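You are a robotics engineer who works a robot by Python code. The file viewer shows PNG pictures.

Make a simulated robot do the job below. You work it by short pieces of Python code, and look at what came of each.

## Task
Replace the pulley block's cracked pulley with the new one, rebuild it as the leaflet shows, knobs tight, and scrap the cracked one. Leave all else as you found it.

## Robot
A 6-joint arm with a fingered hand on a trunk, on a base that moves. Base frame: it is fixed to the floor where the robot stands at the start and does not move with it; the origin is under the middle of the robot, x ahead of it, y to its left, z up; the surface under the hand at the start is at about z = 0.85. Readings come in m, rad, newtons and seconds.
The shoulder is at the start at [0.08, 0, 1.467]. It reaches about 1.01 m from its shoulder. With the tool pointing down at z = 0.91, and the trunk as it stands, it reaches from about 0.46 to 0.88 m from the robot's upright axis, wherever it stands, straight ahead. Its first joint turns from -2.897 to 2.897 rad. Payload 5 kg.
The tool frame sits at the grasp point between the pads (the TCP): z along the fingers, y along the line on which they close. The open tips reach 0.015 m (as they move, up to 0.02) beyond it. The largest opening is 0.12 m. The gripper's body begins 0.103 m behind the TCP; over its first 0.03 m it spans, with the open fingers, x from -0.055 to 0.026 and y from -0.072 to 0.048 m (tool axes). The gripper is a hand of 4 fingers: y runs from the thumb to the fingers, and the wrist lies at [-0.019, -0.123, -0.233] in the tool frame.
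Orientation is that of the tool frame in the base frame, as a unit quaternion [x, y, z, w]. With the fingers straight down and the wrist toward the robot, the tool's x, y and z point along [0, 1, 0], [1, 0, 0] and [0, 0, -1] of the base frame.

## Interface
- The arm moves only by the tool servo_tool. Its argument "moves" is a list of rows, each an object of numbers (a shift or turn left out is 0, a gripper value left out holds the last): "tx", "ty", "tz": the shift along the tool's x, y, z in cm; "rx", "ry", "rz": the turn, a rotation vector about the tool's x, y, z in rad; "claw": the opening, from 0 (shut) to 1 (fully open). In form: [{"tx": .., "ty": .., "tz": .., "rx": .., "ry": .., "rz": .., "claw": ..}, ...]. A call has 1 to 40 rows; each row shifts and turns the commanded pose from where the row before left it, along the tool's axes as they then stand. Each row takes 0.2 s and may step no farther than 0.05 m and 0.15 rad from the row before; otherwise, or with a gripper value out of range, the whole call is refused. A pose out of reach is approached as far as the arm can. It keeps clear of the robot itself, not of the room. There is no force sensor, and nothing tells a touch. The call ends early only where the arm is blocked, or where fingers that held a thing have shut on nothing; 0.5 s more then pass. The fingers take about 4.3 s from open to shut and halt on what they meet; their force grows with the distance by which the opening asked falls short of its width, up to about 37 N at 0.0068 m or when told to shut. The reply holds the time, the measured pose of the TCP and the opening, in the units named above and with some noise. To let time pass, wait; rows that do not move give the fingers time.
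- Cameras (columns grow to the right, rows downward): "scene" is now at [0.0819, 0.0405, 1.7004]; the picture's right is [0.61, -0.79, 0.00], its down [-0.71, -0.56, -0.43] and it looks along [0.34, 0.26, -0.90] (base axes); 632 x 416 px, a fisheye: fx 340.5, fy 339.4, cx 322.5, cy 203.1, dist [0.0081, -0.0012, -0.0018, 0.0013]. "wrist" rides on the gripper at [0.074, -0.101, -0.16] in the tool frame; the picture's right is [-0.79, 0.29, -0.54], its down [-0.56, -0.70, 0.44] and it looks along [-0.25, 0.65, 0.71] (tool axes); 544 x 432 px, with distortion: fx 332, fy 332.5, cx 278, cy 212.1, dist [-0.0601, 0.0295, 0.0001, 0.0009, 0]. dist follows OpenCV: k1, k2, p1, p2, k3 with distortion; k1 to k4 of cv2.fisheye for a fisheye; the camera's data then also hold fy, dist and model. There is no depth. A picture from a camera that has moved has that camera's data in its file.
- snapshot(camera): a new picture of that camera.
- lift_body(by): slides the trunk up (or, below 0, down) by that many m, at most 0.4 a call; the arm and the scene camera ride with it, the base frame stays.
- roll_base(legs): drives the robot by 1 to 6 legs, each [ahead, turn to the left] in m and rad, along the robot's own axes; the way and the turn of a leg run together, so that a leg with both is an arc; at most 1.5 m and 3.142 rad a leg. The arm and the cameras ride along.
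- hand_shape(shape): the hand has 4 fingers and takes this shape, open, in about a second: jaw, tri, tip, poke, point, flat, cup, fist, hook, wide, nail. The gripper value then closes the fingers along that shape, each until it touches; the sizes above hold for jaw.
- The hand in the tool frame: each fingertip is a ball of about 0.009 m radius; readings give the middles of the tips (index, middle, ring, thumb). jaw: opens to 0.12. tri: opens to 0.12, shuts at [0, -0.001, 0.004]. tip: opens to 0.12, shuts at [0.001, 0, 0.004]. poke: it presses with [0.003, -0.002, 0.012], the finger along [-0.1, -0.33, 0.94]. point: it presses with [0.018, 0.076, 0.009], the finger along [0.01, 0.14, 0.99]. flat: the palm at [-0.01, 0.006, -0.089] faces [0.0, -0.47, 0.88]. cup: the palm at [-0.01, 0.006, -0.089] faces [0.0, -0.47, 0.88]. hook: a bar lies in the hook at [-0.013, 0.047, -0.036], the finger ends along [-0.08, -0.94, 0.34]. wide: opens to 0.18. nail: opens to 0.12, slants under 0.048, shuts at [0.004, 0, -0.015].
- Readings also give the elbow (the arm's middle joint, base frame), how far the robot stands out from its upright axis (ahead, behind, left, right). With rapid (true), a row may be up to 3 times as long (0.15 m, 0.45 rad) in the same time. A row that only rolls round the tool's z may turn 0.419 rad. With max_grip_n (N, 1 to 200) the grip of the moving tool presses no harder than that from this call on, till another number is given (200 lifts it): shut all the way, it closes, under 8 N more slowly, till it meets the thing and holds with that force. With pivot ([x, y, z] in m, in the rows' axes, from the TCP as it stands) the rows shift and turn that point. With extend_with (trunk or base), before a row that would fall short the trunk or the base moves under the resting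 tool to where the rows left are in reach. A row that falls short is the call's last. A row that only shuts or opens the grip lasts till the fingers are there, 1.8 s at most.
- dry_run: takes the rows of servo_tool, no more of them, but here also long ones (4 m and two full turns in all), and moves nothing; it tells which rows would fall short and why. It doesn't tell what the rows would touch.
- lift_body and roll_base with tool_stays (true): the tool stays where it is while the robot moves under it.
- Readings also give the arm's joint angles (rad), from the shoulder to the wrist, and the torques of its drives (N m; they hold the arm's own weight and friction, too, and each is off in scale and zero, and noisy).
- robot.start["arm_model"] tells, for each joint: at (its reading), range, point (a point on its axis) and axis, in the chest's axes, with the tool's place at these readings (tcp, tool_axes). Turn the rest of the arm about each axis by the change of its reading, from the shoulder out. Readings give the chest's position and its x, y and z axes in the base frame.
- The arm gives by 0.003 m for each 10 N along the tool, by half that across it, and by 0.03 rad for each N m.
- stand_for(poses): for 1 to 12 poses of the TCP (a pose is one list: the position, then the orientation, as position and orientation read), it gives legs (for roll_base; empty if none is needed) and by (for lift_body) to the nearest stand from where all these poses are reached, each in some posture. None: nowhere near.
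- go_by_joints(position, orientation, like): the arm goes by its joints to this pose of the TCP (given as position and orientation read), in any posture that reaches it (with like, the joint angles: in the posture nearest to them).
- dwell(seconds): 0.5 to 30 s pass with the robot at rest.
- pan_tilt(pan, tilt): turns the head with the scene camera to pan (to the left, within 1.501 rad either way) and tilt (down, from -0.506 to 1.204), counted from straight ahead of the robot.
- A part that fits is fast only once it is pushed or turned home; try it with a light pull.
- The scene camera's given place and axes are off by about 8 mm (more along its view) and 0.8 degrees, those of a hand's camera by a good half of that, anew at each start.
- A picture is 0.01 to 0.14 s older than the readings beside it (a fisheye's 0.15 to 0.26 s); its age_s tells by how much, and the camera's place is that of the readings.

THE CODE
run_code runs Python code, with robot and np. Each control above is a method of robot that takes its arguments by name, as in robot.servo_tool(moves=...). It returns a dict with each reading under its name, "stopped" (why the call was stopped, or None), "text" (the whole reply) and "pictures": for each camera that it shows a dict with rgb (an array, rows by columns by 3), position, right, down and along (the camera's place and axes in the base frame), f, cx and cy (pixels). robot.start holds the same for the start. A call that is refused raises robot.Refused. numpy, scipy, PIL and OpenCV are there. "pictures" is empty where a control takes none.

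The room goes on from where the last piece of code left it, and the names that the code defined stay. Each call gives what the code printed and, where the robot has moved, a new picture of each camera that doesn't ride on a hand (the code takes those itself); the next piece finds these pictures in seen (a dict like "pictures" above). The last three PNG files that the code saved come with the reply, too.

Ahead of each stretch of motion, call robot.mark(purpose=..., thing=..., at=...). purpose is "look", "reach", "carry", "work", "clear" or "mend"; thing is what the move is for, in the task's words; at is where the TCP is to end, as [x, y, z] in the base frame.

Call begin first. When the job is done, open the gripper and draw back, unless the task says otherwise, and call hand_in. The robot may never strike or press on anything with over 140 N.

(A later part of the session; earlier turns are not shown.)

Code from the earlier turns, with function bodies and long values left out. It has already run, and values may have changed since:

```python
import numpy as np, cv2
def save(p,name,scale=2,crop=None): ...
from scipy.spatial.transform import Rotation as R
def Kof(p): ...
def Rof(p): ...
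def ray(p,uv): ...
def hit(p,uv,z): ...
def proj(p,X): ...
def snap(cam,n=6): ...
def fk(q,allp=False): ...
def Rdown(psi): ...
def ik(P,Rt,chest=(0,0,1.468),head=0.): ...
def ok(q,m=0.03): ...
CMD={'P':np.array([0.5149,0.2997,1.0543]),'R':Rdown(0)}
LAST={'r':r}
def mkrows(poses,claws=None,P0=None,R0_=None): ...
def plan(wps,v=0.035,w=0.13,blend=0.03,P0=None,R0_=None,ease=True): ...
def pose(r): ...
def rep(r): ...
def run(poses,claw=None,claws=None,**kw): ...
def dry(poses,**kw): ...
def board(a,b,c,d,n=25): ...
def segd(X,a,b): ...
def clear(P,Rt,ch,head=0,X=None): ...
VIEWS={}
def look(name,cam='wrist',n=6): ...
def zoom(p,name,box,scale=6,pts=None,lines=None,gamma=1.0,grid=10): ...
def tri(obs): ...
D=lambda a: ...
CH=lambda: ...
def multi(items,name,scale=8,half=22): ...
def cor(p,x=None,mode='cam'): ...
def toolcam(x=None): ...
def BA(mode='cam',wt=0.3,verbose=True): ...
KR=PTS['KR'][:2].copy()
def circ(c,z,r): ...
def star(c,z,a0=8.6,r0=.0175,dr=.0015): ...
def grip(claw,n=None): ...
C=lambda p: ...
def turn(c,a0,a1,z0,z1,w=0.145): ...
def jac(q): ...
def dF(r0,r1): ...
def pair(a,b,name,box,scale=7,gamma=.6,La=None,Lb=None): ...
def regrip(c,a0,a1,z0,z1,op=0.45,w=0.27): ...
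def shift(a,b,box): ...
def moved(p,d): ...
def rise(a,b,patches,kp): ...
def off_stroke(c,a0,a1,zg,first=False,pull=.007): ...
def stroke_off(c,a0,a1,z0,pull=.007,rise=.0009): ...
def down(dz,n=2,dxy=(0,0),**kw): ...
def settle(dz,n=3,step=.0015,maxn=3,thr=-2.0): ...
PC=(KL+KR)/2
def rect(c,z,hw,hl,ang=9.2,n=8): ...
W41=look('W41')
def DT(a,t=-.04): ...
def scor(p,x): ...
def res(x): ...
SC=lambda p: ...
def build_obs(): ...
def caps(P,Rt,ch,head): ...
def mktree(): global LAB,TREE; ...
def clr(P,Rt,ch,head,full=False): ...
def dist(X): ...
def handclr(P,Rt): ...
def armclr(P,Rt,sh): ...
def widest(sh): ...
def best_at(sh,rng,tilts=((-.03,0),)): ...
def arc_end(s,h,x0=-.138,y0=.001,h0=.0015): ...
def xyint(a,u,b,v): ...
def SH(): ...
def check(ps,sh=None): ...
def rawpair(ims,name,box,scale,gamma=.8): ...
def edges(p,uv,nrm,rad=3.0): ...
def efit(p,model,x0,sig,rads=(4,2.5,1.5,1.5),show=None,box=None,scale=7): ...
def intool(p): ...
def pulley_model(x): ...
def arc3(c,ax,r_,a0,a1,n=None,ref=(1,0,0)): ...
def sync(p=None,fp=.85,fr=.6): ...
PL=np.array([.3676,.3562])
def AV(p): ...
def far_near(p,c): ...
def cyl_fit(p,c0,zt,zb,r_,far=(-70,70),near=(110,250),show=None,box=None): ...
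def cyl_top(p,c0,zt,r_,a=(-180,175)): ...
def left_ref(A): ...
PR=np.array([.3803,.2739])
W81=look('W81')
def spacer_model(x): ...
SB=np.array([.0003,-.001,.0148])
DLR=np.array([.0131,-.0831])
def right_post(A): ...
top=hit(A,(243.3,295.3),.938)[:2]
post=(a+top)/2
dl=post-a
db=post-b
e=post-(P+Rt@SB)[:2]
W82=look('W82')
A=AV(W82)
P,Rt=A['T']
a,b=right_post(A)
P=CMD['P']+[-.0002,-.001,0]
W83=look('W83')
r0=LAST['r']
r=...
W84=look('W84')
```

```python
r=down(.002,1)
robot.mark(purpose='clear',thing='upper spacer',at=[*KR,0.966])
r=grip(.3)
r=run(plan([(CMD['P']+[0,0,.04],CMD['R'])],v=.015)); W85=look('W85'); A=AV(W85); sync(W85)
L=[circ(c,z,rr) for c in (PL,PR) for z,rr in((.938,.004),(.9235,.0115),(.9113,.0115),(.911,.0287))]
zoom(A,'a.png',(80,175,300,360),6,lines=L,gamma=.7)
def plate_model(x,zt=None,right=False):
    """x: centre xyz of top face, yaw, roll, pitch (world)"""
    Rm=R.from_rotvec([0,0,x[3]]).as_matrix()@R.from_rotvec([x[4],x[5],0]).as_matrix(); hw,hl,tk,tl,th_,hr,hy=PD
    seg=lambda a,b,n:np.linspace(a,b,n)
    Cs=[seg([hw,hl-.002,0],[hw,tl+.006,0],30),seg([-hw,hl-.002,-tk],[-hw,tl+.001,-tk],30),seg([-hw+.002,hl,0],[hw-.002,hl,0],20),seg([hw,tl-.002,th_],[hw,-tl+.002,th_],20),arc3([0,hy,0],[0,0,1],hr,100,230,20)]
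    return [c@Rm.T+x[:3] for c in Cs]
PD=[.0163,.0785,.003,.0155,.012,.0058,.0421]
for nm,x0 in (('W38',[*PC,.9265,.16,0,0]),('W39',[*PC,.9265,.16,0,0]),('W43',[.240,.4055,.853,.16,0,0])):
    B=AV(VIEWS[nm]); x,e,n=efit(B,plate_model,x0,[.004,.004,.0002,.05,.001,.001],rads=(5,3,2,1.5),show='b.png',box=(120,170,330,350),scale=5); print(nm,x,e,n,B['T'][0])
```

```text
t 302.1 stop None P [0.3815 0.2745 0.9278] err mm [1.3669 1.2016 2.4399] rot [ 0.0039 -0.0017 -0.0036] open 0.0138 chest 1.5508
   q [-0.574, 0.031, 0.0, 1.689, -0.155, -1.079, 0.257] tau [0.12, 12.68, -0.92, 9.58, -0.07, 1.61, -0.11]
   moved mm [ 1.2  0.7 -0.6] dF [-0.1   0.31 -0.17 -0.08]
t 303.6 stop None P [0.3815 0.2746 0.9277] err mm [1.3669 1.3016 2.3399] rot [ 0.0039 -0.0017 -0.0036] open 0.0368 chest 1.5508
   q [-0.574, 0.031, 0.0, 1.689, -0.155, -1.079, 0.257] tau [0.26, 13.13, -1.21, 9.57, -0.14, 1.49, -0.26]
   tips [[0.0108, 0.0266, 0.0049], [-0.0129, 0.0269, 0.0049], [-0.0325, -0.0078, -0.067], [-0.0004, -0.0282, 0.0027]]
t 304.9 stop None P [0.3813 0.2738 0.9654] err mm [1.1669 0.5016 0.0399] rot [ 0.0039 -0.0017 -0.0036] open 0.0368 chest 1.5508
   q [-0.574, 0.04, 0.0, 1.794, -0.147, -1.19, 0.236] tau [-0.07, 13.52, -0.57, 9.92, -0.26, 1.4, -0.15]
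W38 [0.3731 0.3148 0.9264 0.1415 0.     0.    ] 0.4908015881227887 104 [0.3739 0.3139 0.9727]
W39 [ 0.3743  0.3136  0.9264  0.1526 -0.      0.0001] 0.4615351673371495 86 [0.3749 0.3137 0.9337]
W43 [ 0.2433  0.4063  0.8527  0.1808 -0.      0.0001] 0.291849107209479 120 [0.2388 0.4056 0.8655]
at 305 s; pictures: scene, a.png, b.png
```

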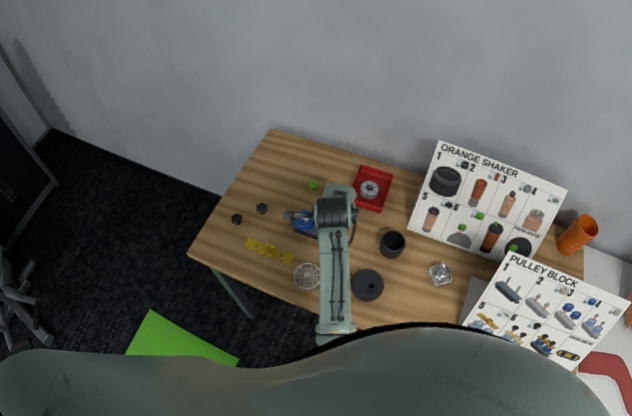

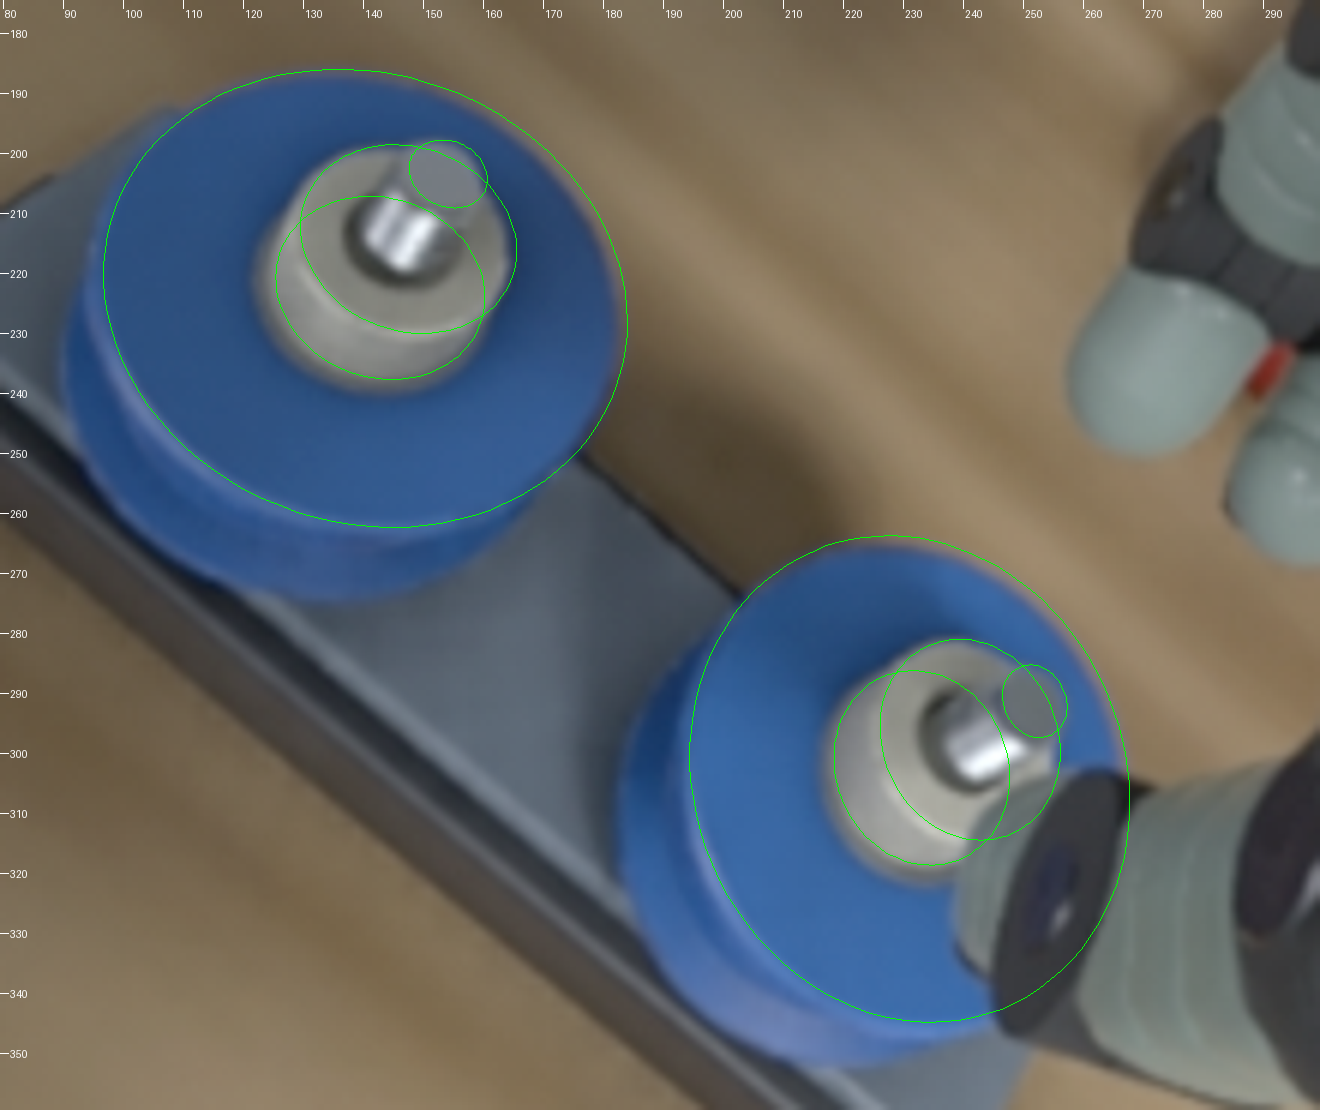

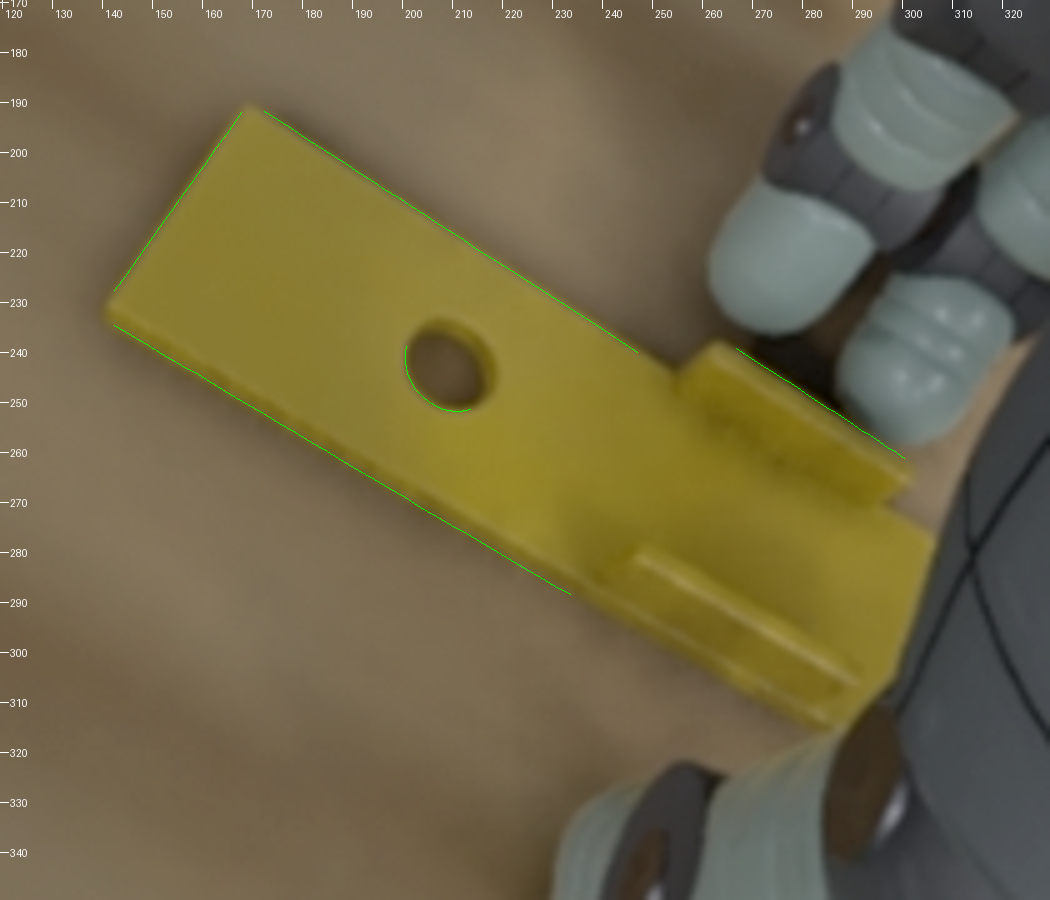

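```python
robot.mark(purpose='reach',thing='yellow top plate',at=[0.243,0.406,0.866])
RPL=DT(10.3,-.025)
ps=plan([((0.27,0.385,.955),DT(11,-.025)),((0.243,0.406,.905),RPL),((0.243,0.406,.878),RPL)],v=[.035,.025,.015],blend=.04)
r=run(ps,claw=.42); W86=look('W86'); A=AV(W86); print(r['fingertips'])
def plate_model2(x):
    global PD
    PD=[x[6],.0785,x[7],.0155,x[8],.0058,.0421]; return plate_model(x)
x,e,n=efit(A,plate_model2,[.2425,.406,.853,.18,0,0,.016,.003,.012],[.004,.004,.0002,.05,.001,.001,.001,.0005,.002],rads=(5,3,2,1.5),show='b.png',box=(110,170,390,400),scale=5); print(x,e,n,A['T'][0])
```

```text
t 307.4 stop None P [0.2429 0.4046 0.8796] err mm [-0.1 -1.4  1.6] rot [ 0.0021 -0.0018  0.0044] open 0.0497 chest 1.5508
   q [-1.108, 0.066, 0.0, 1.504, -0.565, -1.185, 1.037] tau [0.18, 14.05, -0.74, 9.53, -0.97, 0.83, -0.23]
[[0.0104, 0.0343, 0.0053], [-0.0118, 0.0338, 0.0046], [-0.0334, -0.0078, -0.0647], [-0.0005, -0.0343, 0.0027]]
[ 0.2432  0.4062  0.853   0.1882 -0.      0.      0.0161  0.0031  0.0062] 0.15401838250932434 120 [0.2431 0.4044 0.8785]
at 307 s; pictures: scene, b.png
```

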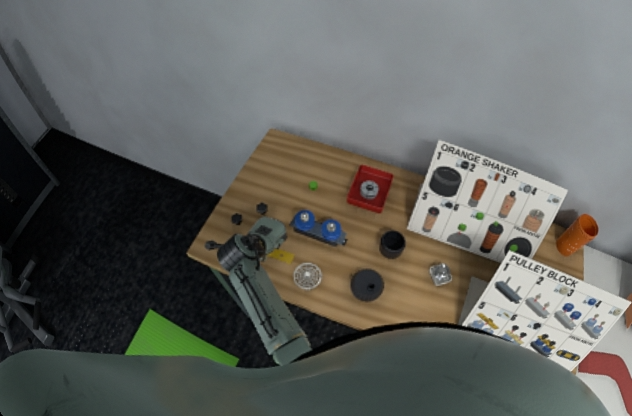

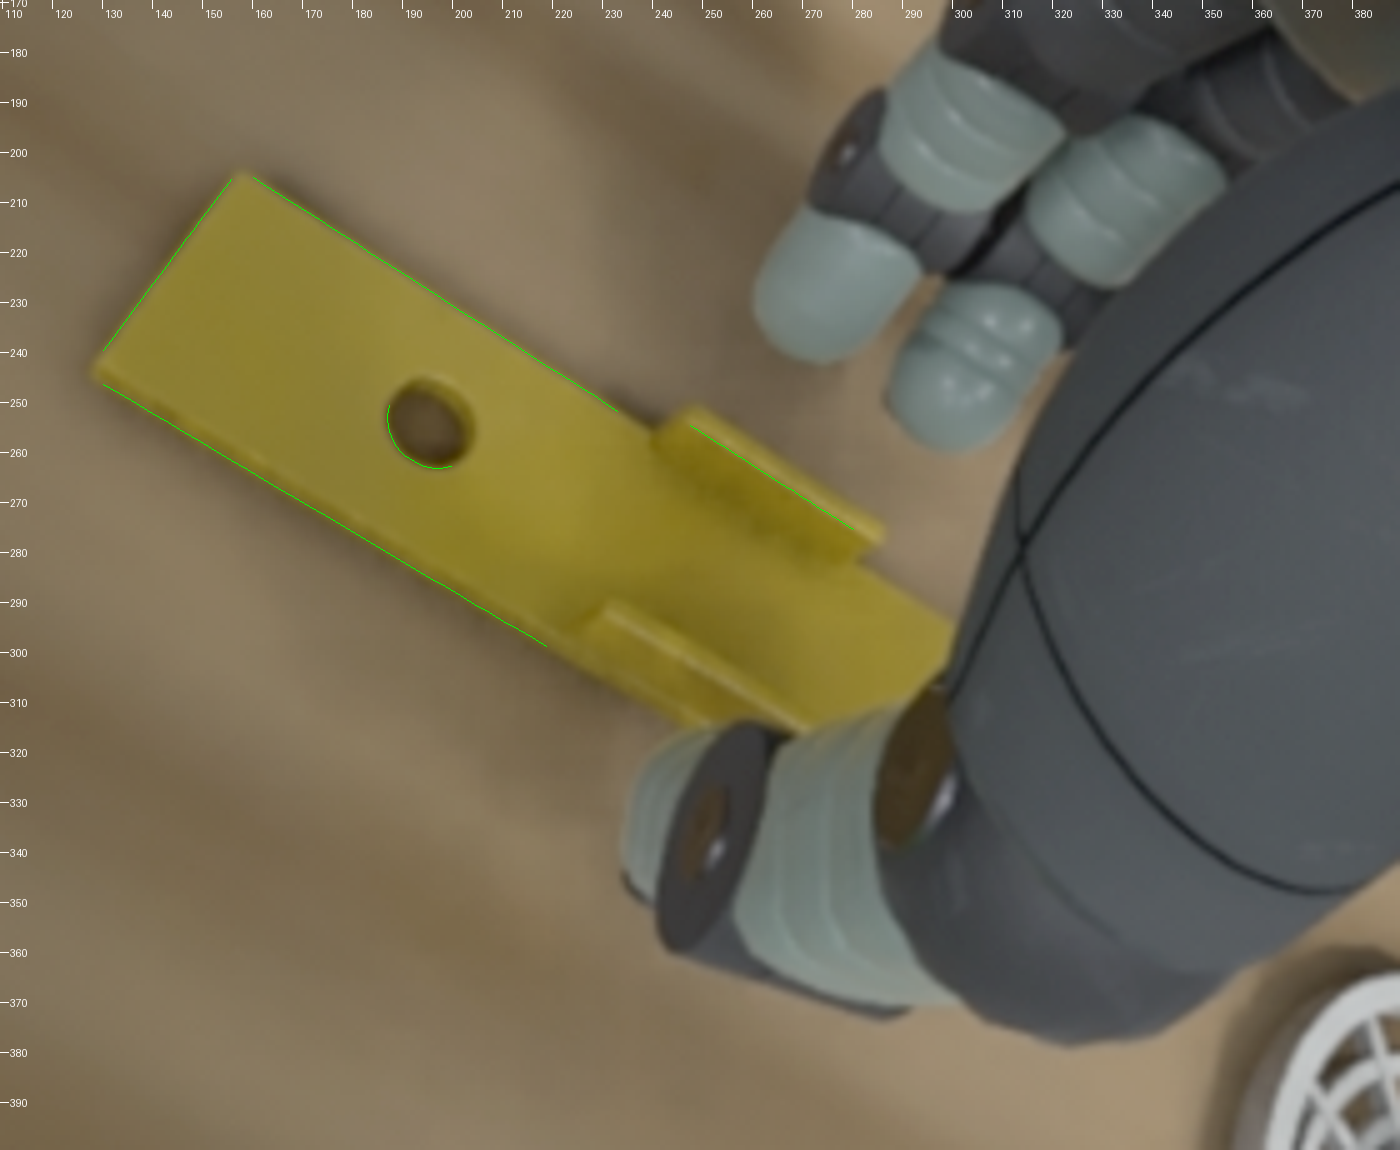

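```python
rfree=LAST['r']; r=down(.0122,4,dxy=(.0013,.0022)); W87=look('W87'); A=AV(W87); print(A['T'][0])
PD=[.0161,.0782,.003,.0155,.0115,.0058,.0421]
x,e,n=efit(A,plate_model,[.2432,.4065,.853,.188,0,0],[.004,.004,.0002,.05,.001,.001],rads=(3,2,1.5)); print(x,e,n)
if dF(rfree,r)[2]>-2.2:
    r0=r; r=grip(0,13); print(dF(r0,r))
W88=look('W88'); pair(W87,W88,'a.png',(130,175,330,345),4,gamma=.7)
```

```text
t 308.5 stop None P [0.2442 0.4076 0.8664] err mm [-0.1 -0.6  0.6] rot [ 0.0005 -0.0005  0.0072] open 0.0497 chest 1.5508
   q [-1.108, 0.08, 0.0, 1.45, -0.572, -1.152, 1.059] tau [0.7, 14.22, -0.86, 9.63, -1.0, 0.77, -0.25]
   moved mm [  1.3   3.  -13.2] dF [ 0.26 -0.33  0.27 -0.01]
[0.2447 0.4079 0.866 ]
[ 0.243   0.4072  0.853   0.1852  0.0001 -0.0001] 0.2132174360169683 114
t 310.4 stop None P [0.2442 0.4075 0.8664] err mm [-0.1 -0.7  0.6] rot [ 0.0021 -0.0018  0.0044] open 0.0278 chest 1.5508
   q [-1.108, 0.079, 0.0, 1.452, -0.574, -1.152, 1.061] tau [0.0, 14.11, -1.36, 9.73, -1.08, 0.94, -0.15]
   tips [[0.011, 0.0206, 0.0051], [-0.0111, 0.0206, 0.0043], [-0.0328, -0.0077, -0.0723], [-0.0002, -0.024, 0.0034]]
[ 0.07  0.69 -0.22 -0.05]
at 310 s; pictures: scene, a.png
```

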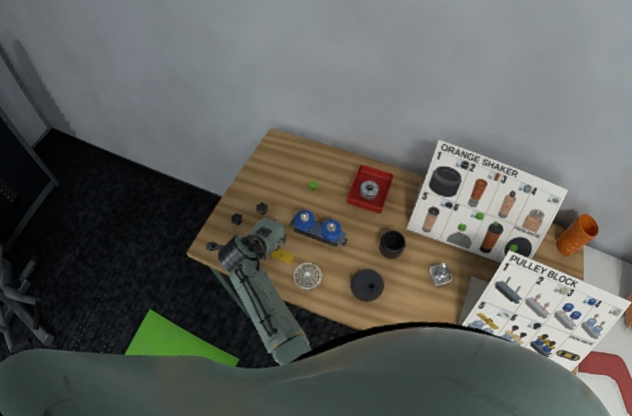

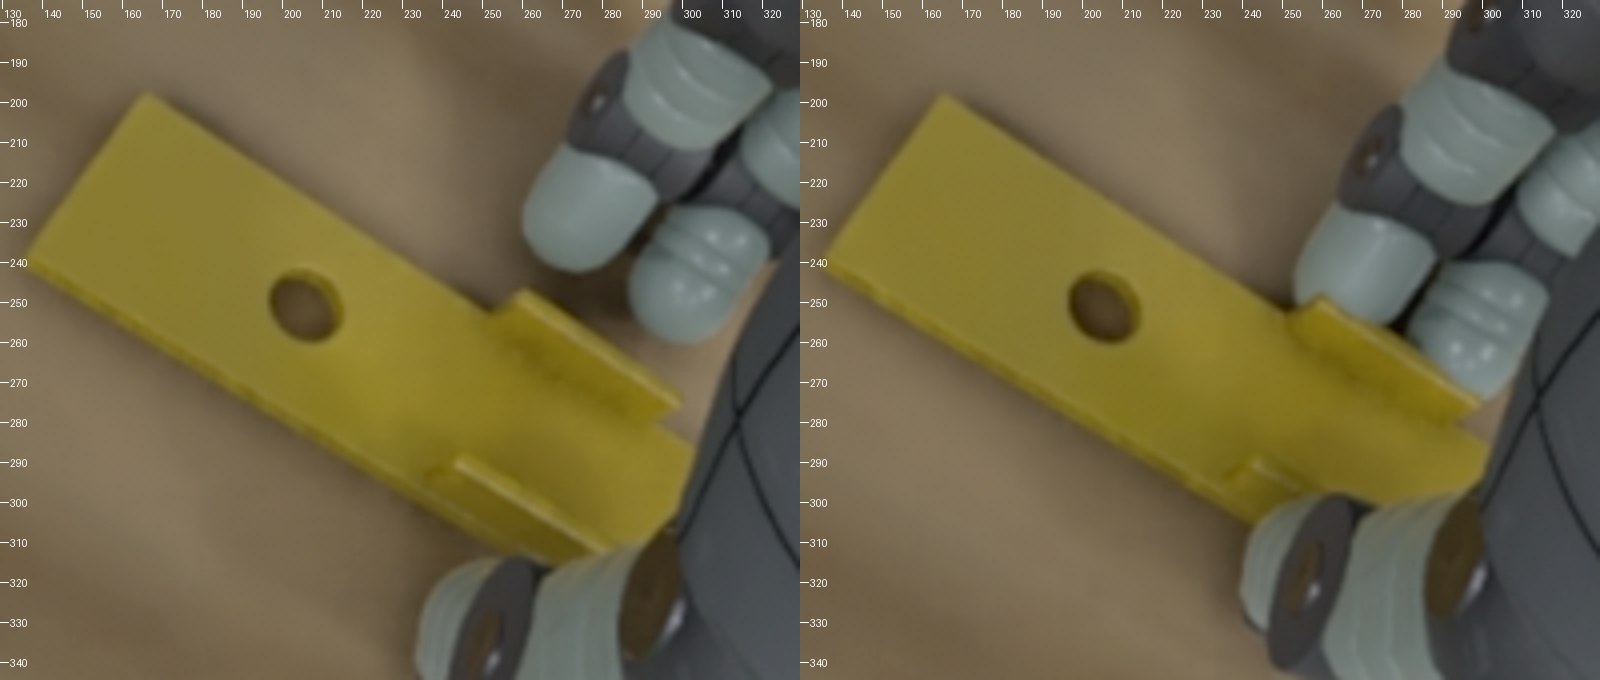

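```python
robot.mark(purpose='carry',thing='yellow top plate, onto the posts',at=[*PC,0.939])
r=run(plan([(CMD['P']+[0,0,.035],CMD['R'])],v=.01)); print(r['fingertips'])
W89=look('W89'); rawpair([W88,W89],'a.png',(125,185,385,385),3,.7); rawpair([W87,W88,W89],'b.png',(335,340,375,380),12,.7)
```

```text
t 311.9 stop None P [0.2435 0.4078 0.8998] err mm [-0.8 -0.4 -1. ] rot [ 0.0021 -0.0018  0.0072] open 0.0278 chest 1.5508
   q [-1.112, 0.07, 0.0, 1.566, -0.553, -1.241, 1.002] tau [0.29, 14.17, -0.6, 10.05, -1.17, 0.9, -0.27]
[[0.011, 0.0206, 0.0051], [-0.0111, 0.0206, 0.0043], [-0.0337, -0.0056, -0.0772], [-0.0002, -0.024, 0.0034]]
at 312 s; pictures: scene, a.png, b.png
```

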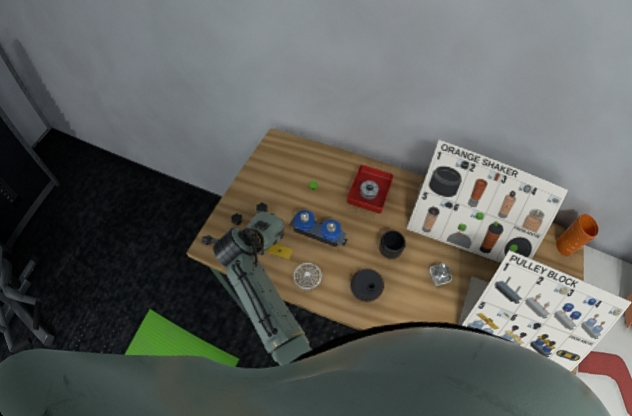

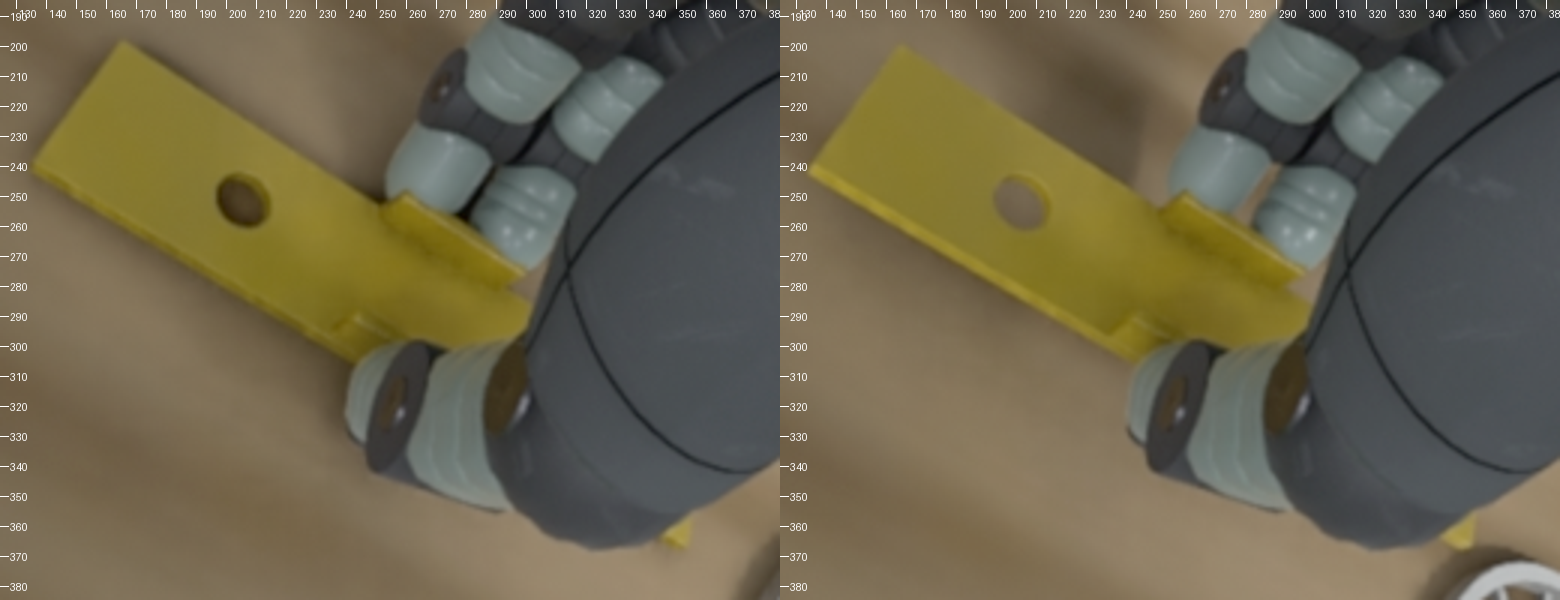

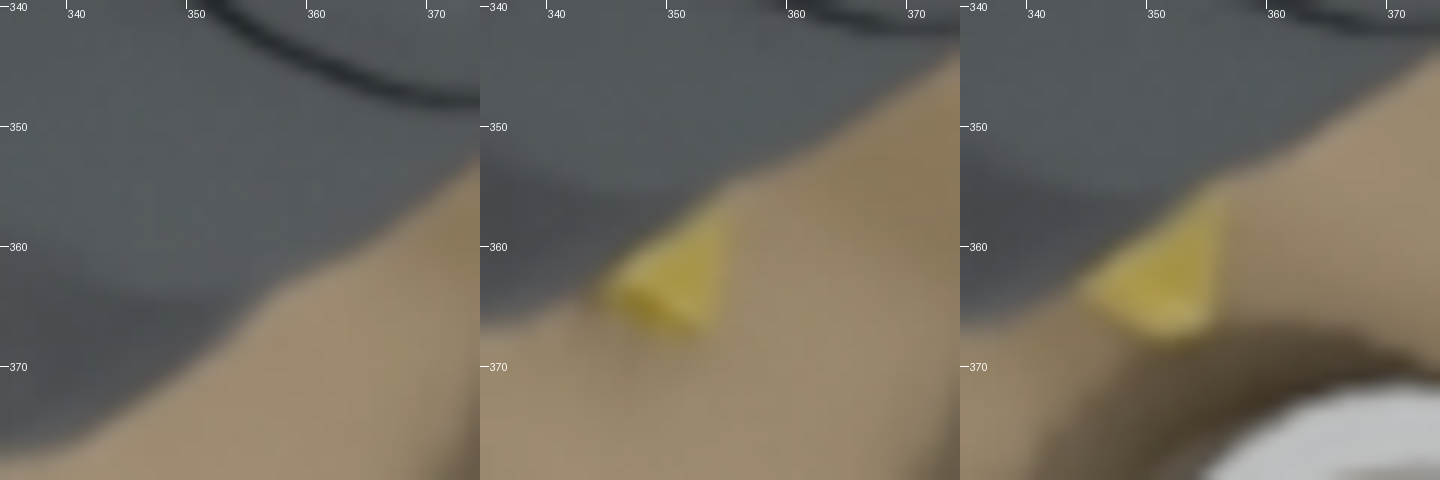

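```python
def plate_curves(x,hl=None,hy=None):
    Rm=R.from_rotvec([0,0,x[3]]).as_matrix()@R.from_rotvec([x[4],x[5],0]).as_matrix(); hw,tk,tl,th_,hr=.0161,.003,.0155,.0115,.0058
    hl=PQ[0] if hl is None else hl; hy=PQ[1] if hy is None else hy
    seg=lambda a,b,n:np.linspace(a,b,n)
    Cs=[seg([hw,hl-.002,0],[hw,tl+.008,0],30),seg([-hw,hl-.002,-tk],[-hw,tl+.001,-tk],30),seg([-hw+.002,hl,0],[hw-.002,hl,0],20),seg([hw,tl-.002,th_],[hw,-tl+.002,th_],20),arc3([0,hy,0],[0,0,1],hr,80,240,20),seg([-hw+.001,-hl,0],[-hw+.007,-hl,0],12),seg([-hw,-hl+.001,-tk],[-hw,-hl+.005,-tk],10)]
    return [c@Rm.T+x[:3] for c in Cs]
PQ=[.0782,.0421]
A=AV(W88); x88,e,n=efit(A,lambda x:plate_curves(x,x[6],x[7]),[.243,.4072,.853,.185,0,0,.0782,.0421],[.004,.004,.0001,.05,.001,.001,.002,.002],rads=(3,2,1.5)); print(x88,e,n); PQ=list(x88[6:8])
def plate_in_hand(p,show=None):
    B=dict(AV(W88)); B['rgb']=p['rgb']; B.pop('_f',None)
    x,e,n=efit(B,plate_curves,x88[:6],[.002,.002,.0005,.03,.03,.03],rads=(3,2,1.5),show=show,box=(125,185,385,385),scale=5)
    P,Rt=B['T']; Rm=R.from_rotvec([0,0,x[3]]).as_matrix()@R.from_rotvec([x[4],x[5],0]).as_matrix()
    print('in hand change',np.round((x-x88[:6])*1000,1),round(e,2),n); return Rt.T@(x[:3]-P),Rt.T@Rm
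pc,pr=plate_in_hand(W89,'b.png'); print(pc)
sync(W89)
YAW=np.arctan2(.0131,.0831); MID=(PL+PR)/2-[.0002,0]; print(YAW,MID)
Rg=R.from_rotvec([0,0,YAW]).as_matrix()@pr.T; tgt=np.array([*MID,.952])-Rg@pc
ps=plan([((CMD['P'][0]+.01,CMD['P'][1]-.005,.972),CMD['R']),(tgt+[0,0,.01],Rg),(tgt,Rg)],v=[.02,.025,.008],blend=.025)
print(min(P[2] for P,_ in ps if P[0]>.3))
r=run(ps); rfree=r; W90=look('W90'); A=AV(W90)
zoom(A,'a.png',(100,180,385,400),5,lines=[circ(PL,.938,.004),circ(PR,.938,.004)],gamma=.7)
```

```text
[ 0.2428  0.4067  0.853   0.1869  0.     -0.      0.0786  0.0423] 0.3023761076183455 135
in hand change [  0.   -0.1  -0.1   2.  -16.1 -13.3] 0.24 135
[-0.0008 -0.0024  0.013 ]
0.15635468875320988 [0.3738 0.315 ]
0.9650173178464758
t 314.7 stop None P [0.3768 0.3153 0.9654] err mm [ 0.927  -0.6794  0.3827] rot [-0.0056  0.0009  0.0032] open 0.0277 chest 1.5508
   q [-0.717, 0.105, 0.0, 1.719, -0.34, -1.258, 0.579] tau [0.47, 15.22, -1.09, 9.61, -0.7, 1.6, -0.19]
at 315 s; pictures: scene, b.png, a.png
```

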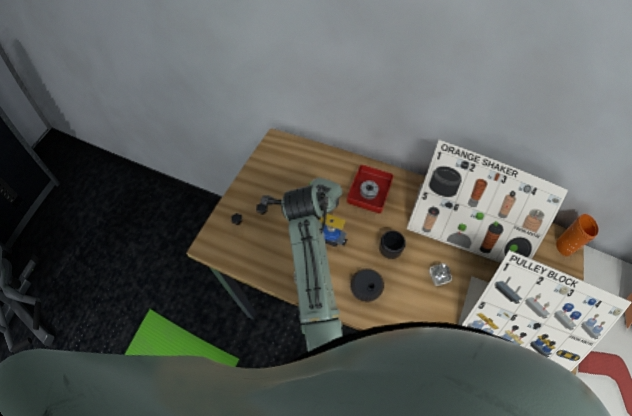

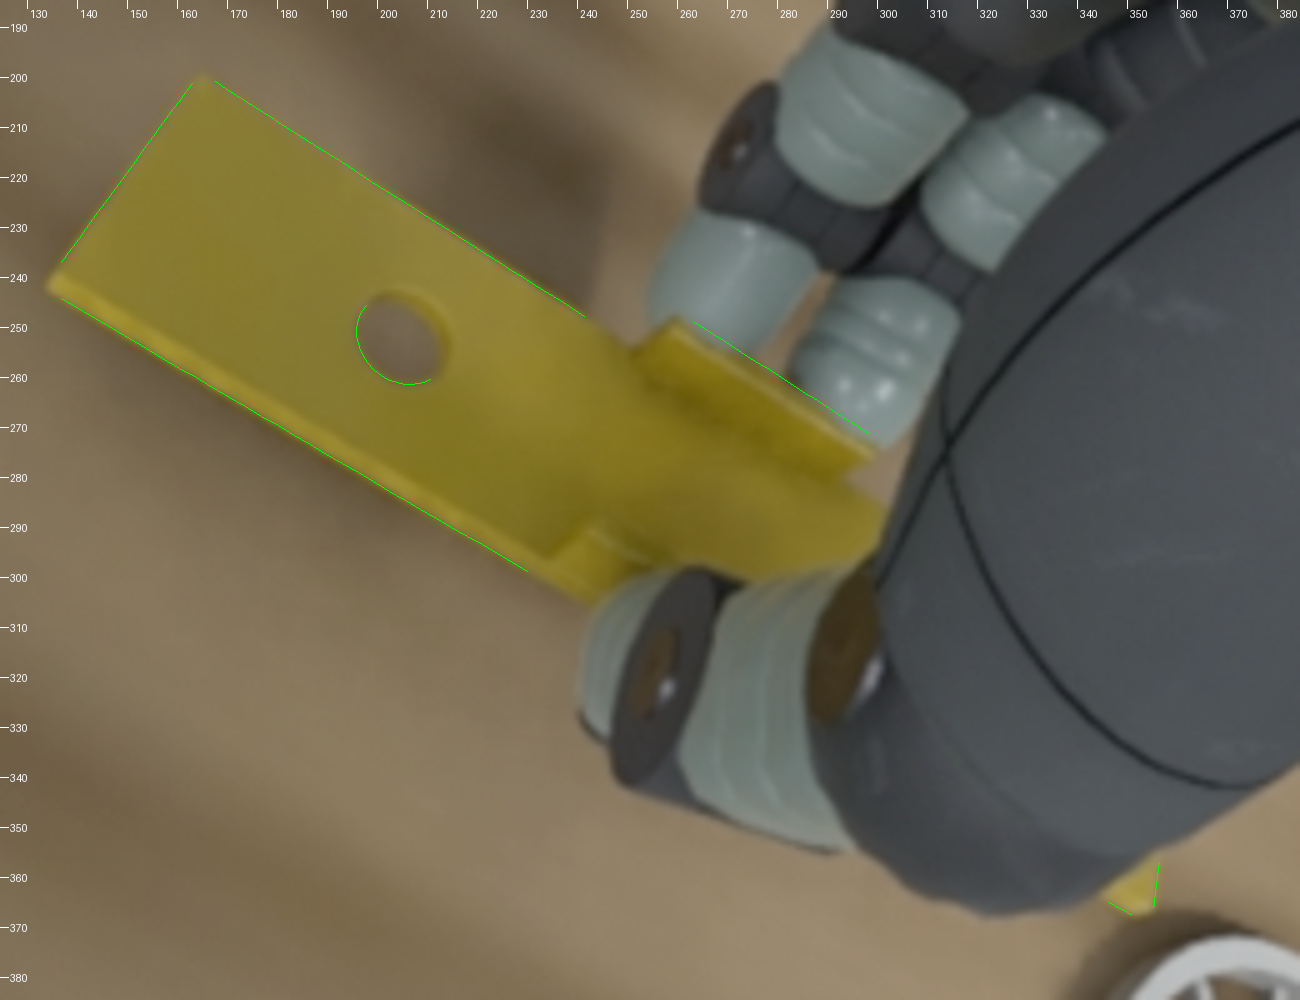

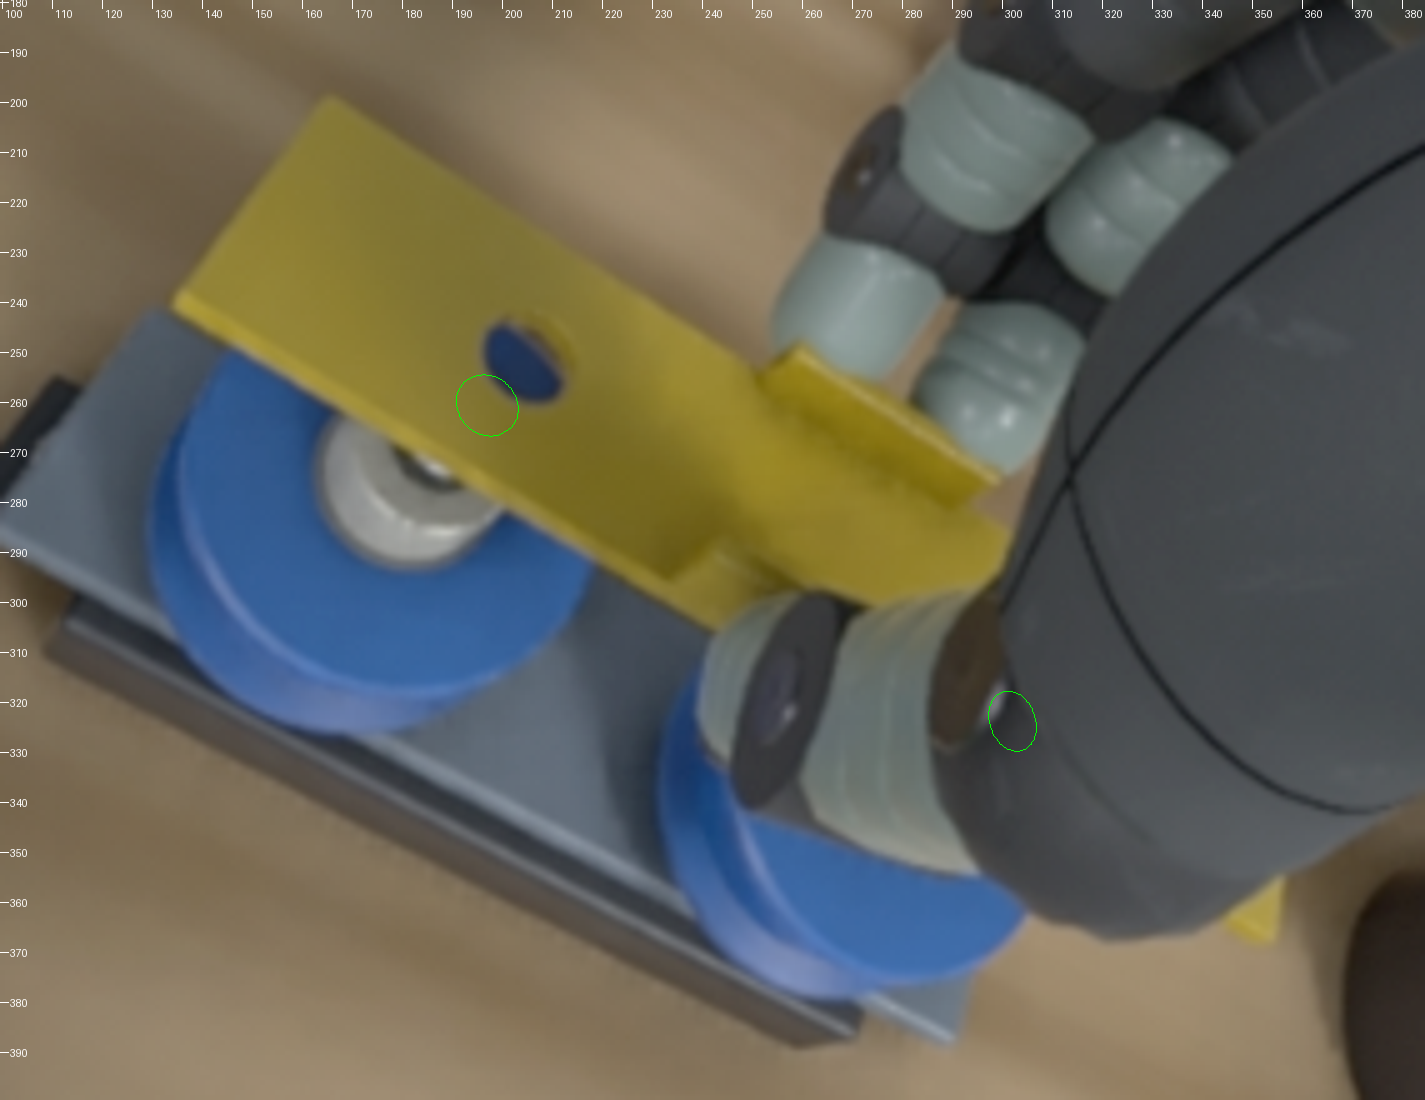

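```python
def pulleys(A): return [cyl_fit(A,c,.911,.8885,.0287,far=None,near=nr)[0][:2] for c,nr in((PL,(115,245)),(PR,(150,255)))]
A=AV(W85); pl,prr=pulleys(A); tl_=hit(A,(152.8,203.8),.938)[:2]; tr_=hit(A,(250.5,291.5),.938)[:2]; print(pl,prr,tl_,tr_,left_ref(A))
OFF=[(tl_+left_ref(A))/2-pl,tr_-prr]
def plate_err(p):
    A=AV(p); pc,pr=plate_in_hand(p); P,Rt=A['T']
    H=[P+Rt@(pc+pr@np.array([0,s*.0421,-.003])) for s in(1,-1)]; Q=[a+b for a,b in zip(pulleys(A),OFF)]
    E=[q-h[:2] for q,h in zip(Q,H)]; print('holes',H,'posts',Q,'err mm',np.round(np.array(E)*1000,2)); 
    u=np.array([np.cos(YAW),np.sin(YAW)]); return (E[0]+E[1])/2,(E[1]-E[0])@u/.0842,H
dxy,dyaw,H=plate_err(W90); print(dxy,dyaw)
A=AV(W41); x,e,n=efit(A,plate_curves,[*PC,.954,.16,0,0],[.004,.004,.001,.05,.03,.03],rads=(4,3,2,1.5)); print('W41',x,e,[x[:2]+s*.0421*np.array([-np.sin(x[3]),np.cos(x[3])]) for s in (1,-1)],[a+b for a,b in zip(pulleys(A),OFF)])
```

```text
[0.3661 0.3564] [0.379  0.2733] [0.3667 0.3565] [0.3793 0.2745] [0.3665 0.3565]
in hand change [ -0.1   0.    0.1  -4.6 -12.  -10.3] 0.34 135
holes [array([0.3673, 0.3563, 0.95  ]), array([0.38  , 0.273 , 0.9499])] posts [array([0.367 , 0.3569]), array([0.3797, 0.2754])] err mm [[-0.3   0.59]
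 [-0.3   2.37]]
[-0.0003  0.0015] 0.0032083963524942327
W41 [ 0.3736  0.3161  0.9545  0.1534 -0.0171 -0.0181] 0.2704466035686236 [array([0.3672, 0.3577]), array([0.3801, 0.2744])] [array([0.3674, 0.3573]), array([0.3803, 0.276 ])]
at 315 s; pictures: none, as the robot has not moved
```

```python
import inspect
r=down(.009,3,dxy=(-.0004,.001))
p=look('W91'); print(plate_err(p)); save(p,'a.png')
```

```text
t 315.7 stop None P [0.3756 0.3169 0.9562] err mm [ 0.127  -0.0794  0.1827] rot [-0.0056  0.0009  0.0032] open 0.0277 chest 1.5508
   q [-0.719, 0.101, 0.0, 1.695, -0.346, -1.234, 0.592] tau [0.6, 15.18, -0.46, 10.39, -0.58, 1.54, -0.17]
   moved mm [-1.2  1.6 -9.2] dF [-1.4  -0.4   1.89 -0.03]
in hand change [ -0.1   0.    0.1  -4.4 -11.4  -8.2] 0.32 134
holes [array([0.3668, 0.3572, 0.94  ]), array([0.3796, 0.274 , 0.9399])] posts [array([0.3668, 0.3571]), array([0.3797, 0.2761])] err mm [[-0.06 -0.13]
 [ 0.12  2.09]]
(array([0.   , 0.001]), np.float64(0.0062152853743973665), [array([0.3668, 0.3572, 0.94  ]), array([0.3796, 0.274 , 0.9399])])
at 316 s; pictures: scene, a.png
```

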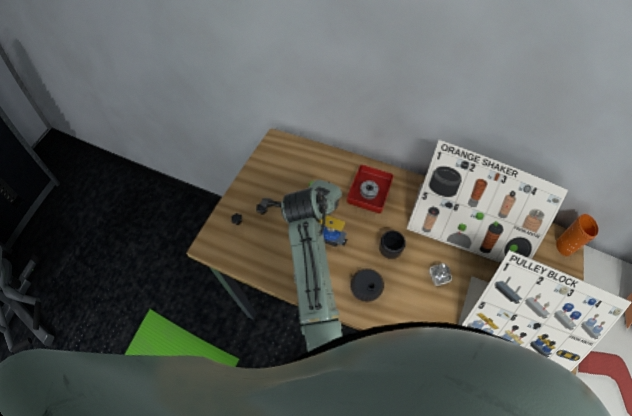

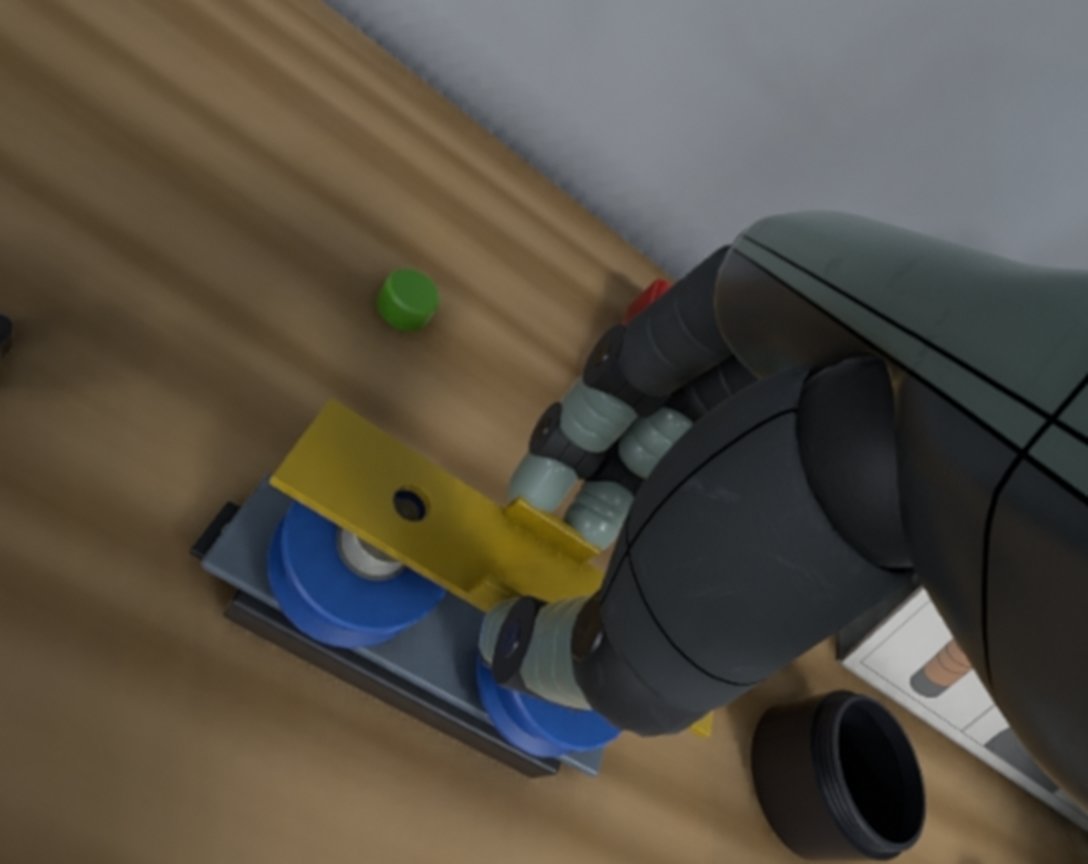

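```python
r0=LAST['r']
r=down(.006,3,dxy=(-.0001,.0004))
p=look('W92'); print(plate_err(p)); zoom(p,'a.png',(80,170,380,400),4,gamma=.7)
```

```text
t 316.7 stop None P [0.3768 0.3161 0.952 ] err mm [ 1.427  -1.2794  1.9827] rot [-0.0041 -0.0004  0.0032] open 0.0277 chest 1.5508
   q [-0.719, 0.101, 0.0, 1.679, -0.347, -1.218, 0.597] tau [0.44, 15.59, -0.62, 10.31, -0.62, 1.57, -0.22]
   moved mm [ 1.2 -0.8 -4.2] dF [0.18 0.02 0.07 0.06]
in hand change [ -0.1   0.    0.1  -3.8 -13.   -9.3] 0.34 134
holes [array([0.3676, 0.3572, 0.9353]), array([0.3804, 0.2739, 0.9353])] posts [array([0.3676, 0.3569]), array([0.3798, 0.2746])] err mm [[ 0.   -0.27]
 [-0.57  0.64]]
(array([-0.0003,  0.0002]), np.float64(-0.005062534461039763), [array([0.3676, 0.3572, 0.9353]), array([0.3804, 0.2739, 0.9353])])
at 317 s; pictures: scene, a.png
```

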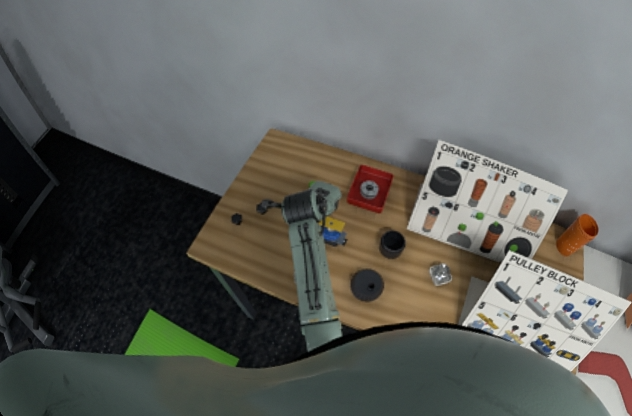

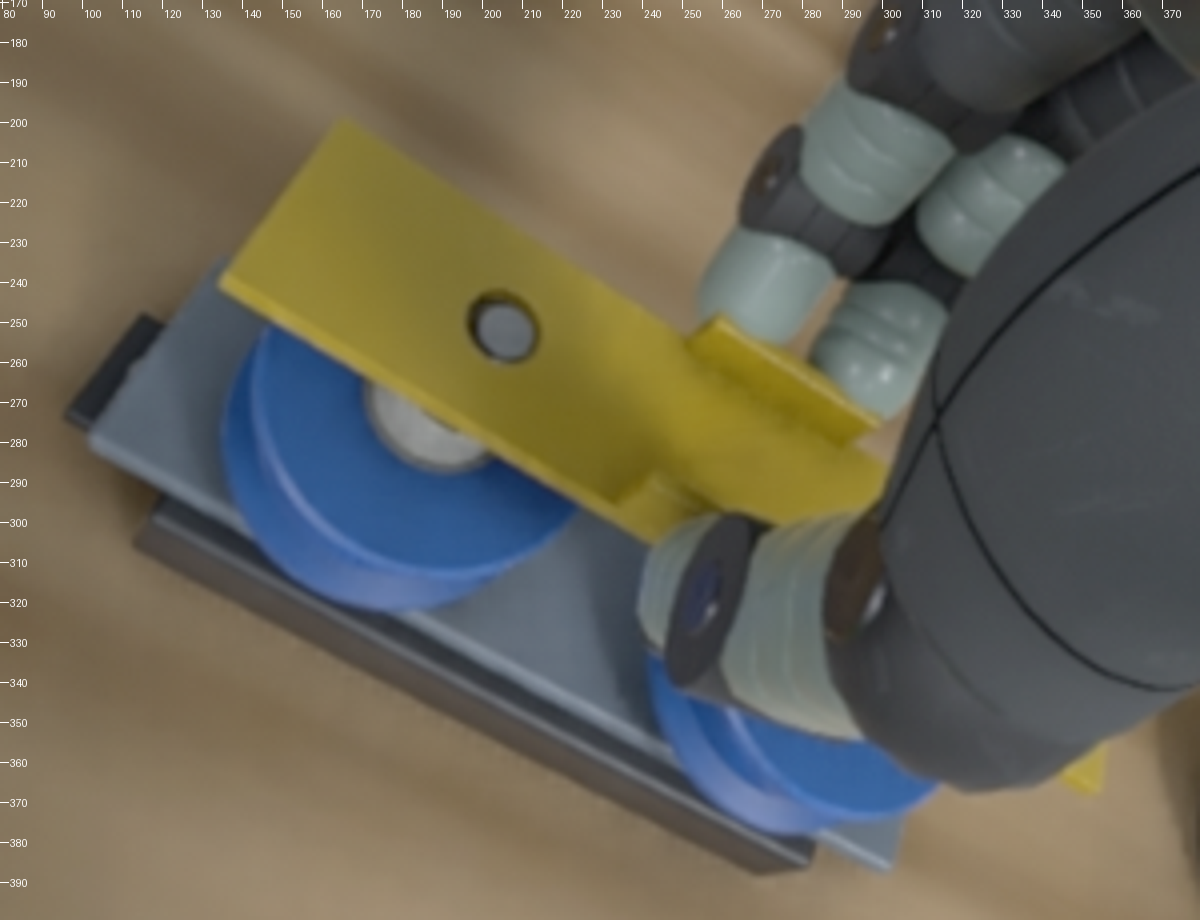

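```python
r0=LAST['r']
r=down(.005,2)
if dF(r0,r)[2]>-3:
    print(settle(.006,2,step=.0012,maxn=2,thr=-2.5))
print(dF(r0,LAST['r']))
p=look('W93'); print(plate_err(p)); zoom(p,'a.png',(80,170,380,400),4,gamma=.7)
```

```text
t 317.3 stop None P [0.3761 0.3163 0.9458] err mm [ 0.727  -1.0794  0.7827] rot [-0.0056  0.0009  0.0032] open 0.0277 chest 1.5508
   q [-0.719, 0.101, 0.0, 1.663, -0.349, -1.204, 0.602] tau [0.05, 15.12, -0.67, 10.85, -0.62, 1.63, -0.1]
   moved mm [-0.7  0.2 -6.2] dF [-0.61  0.18  0.79 -0.11]
t 318.0 stop None P [0.3752 0.3173 0.9388] err mm [-0.173  -0.0794 -0.2173] rot [-0.0041 -0.0004  0.0032] open 0.0277 chest 1.5508
   q [-0.721, 0.099, 0.0, 1.646, -0.353, -1.187, 0.609] tau [0.03, 15.4, -0.96, 10.68, -0.32, 1.67, -0.16]
   moved mm [-0.9  1.  -7. ] dF [-0.19  0.68 -0.39  0.09]
t 318.4 stop None P [0.3755 0.3173 0.9385] err mm [ 0.127  -0.0794  0.6827] rot [-0.0041 -0.0004  0.0032] open 0.0278 chest 1.5509
   q [-0.719, 0.099, 0.0, 1.644, -0.353, -1.183, 0.611] tau [0.22, 14.61, -0.95, 8.94, -0.38, 1.41, -0.16]
   moved mm [ 0.3  0.  -0.3] dF [ 1.38  0.13 -3.74 -0.04]
contact -4.13 -9.999999999997337e-05
True
[ 0.56  0.97 -3.32 -0.07]
in hand change [ -0.1  -0.    0.2  -1.9 -10.8 -18.5] 0.3 125
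holes [array([0.3671, 0.3571, 0.9232]), array([0.38  , 0.2739, 0.923 ])] posts [array([0.3673, 0.3567]), array([0.3789, 0.2767])] err mm [[ 0.19 -0.39]
 [-1.07  2.73]]
(array([-0.0004,  0.0012]), np.float64(-0.009036075010878336), [array([0.3671, 0.3571, 0.9232]), array([0.38  , 0.2739, 0.923 ])])
at 318 s; pictures: scene, a.png
```

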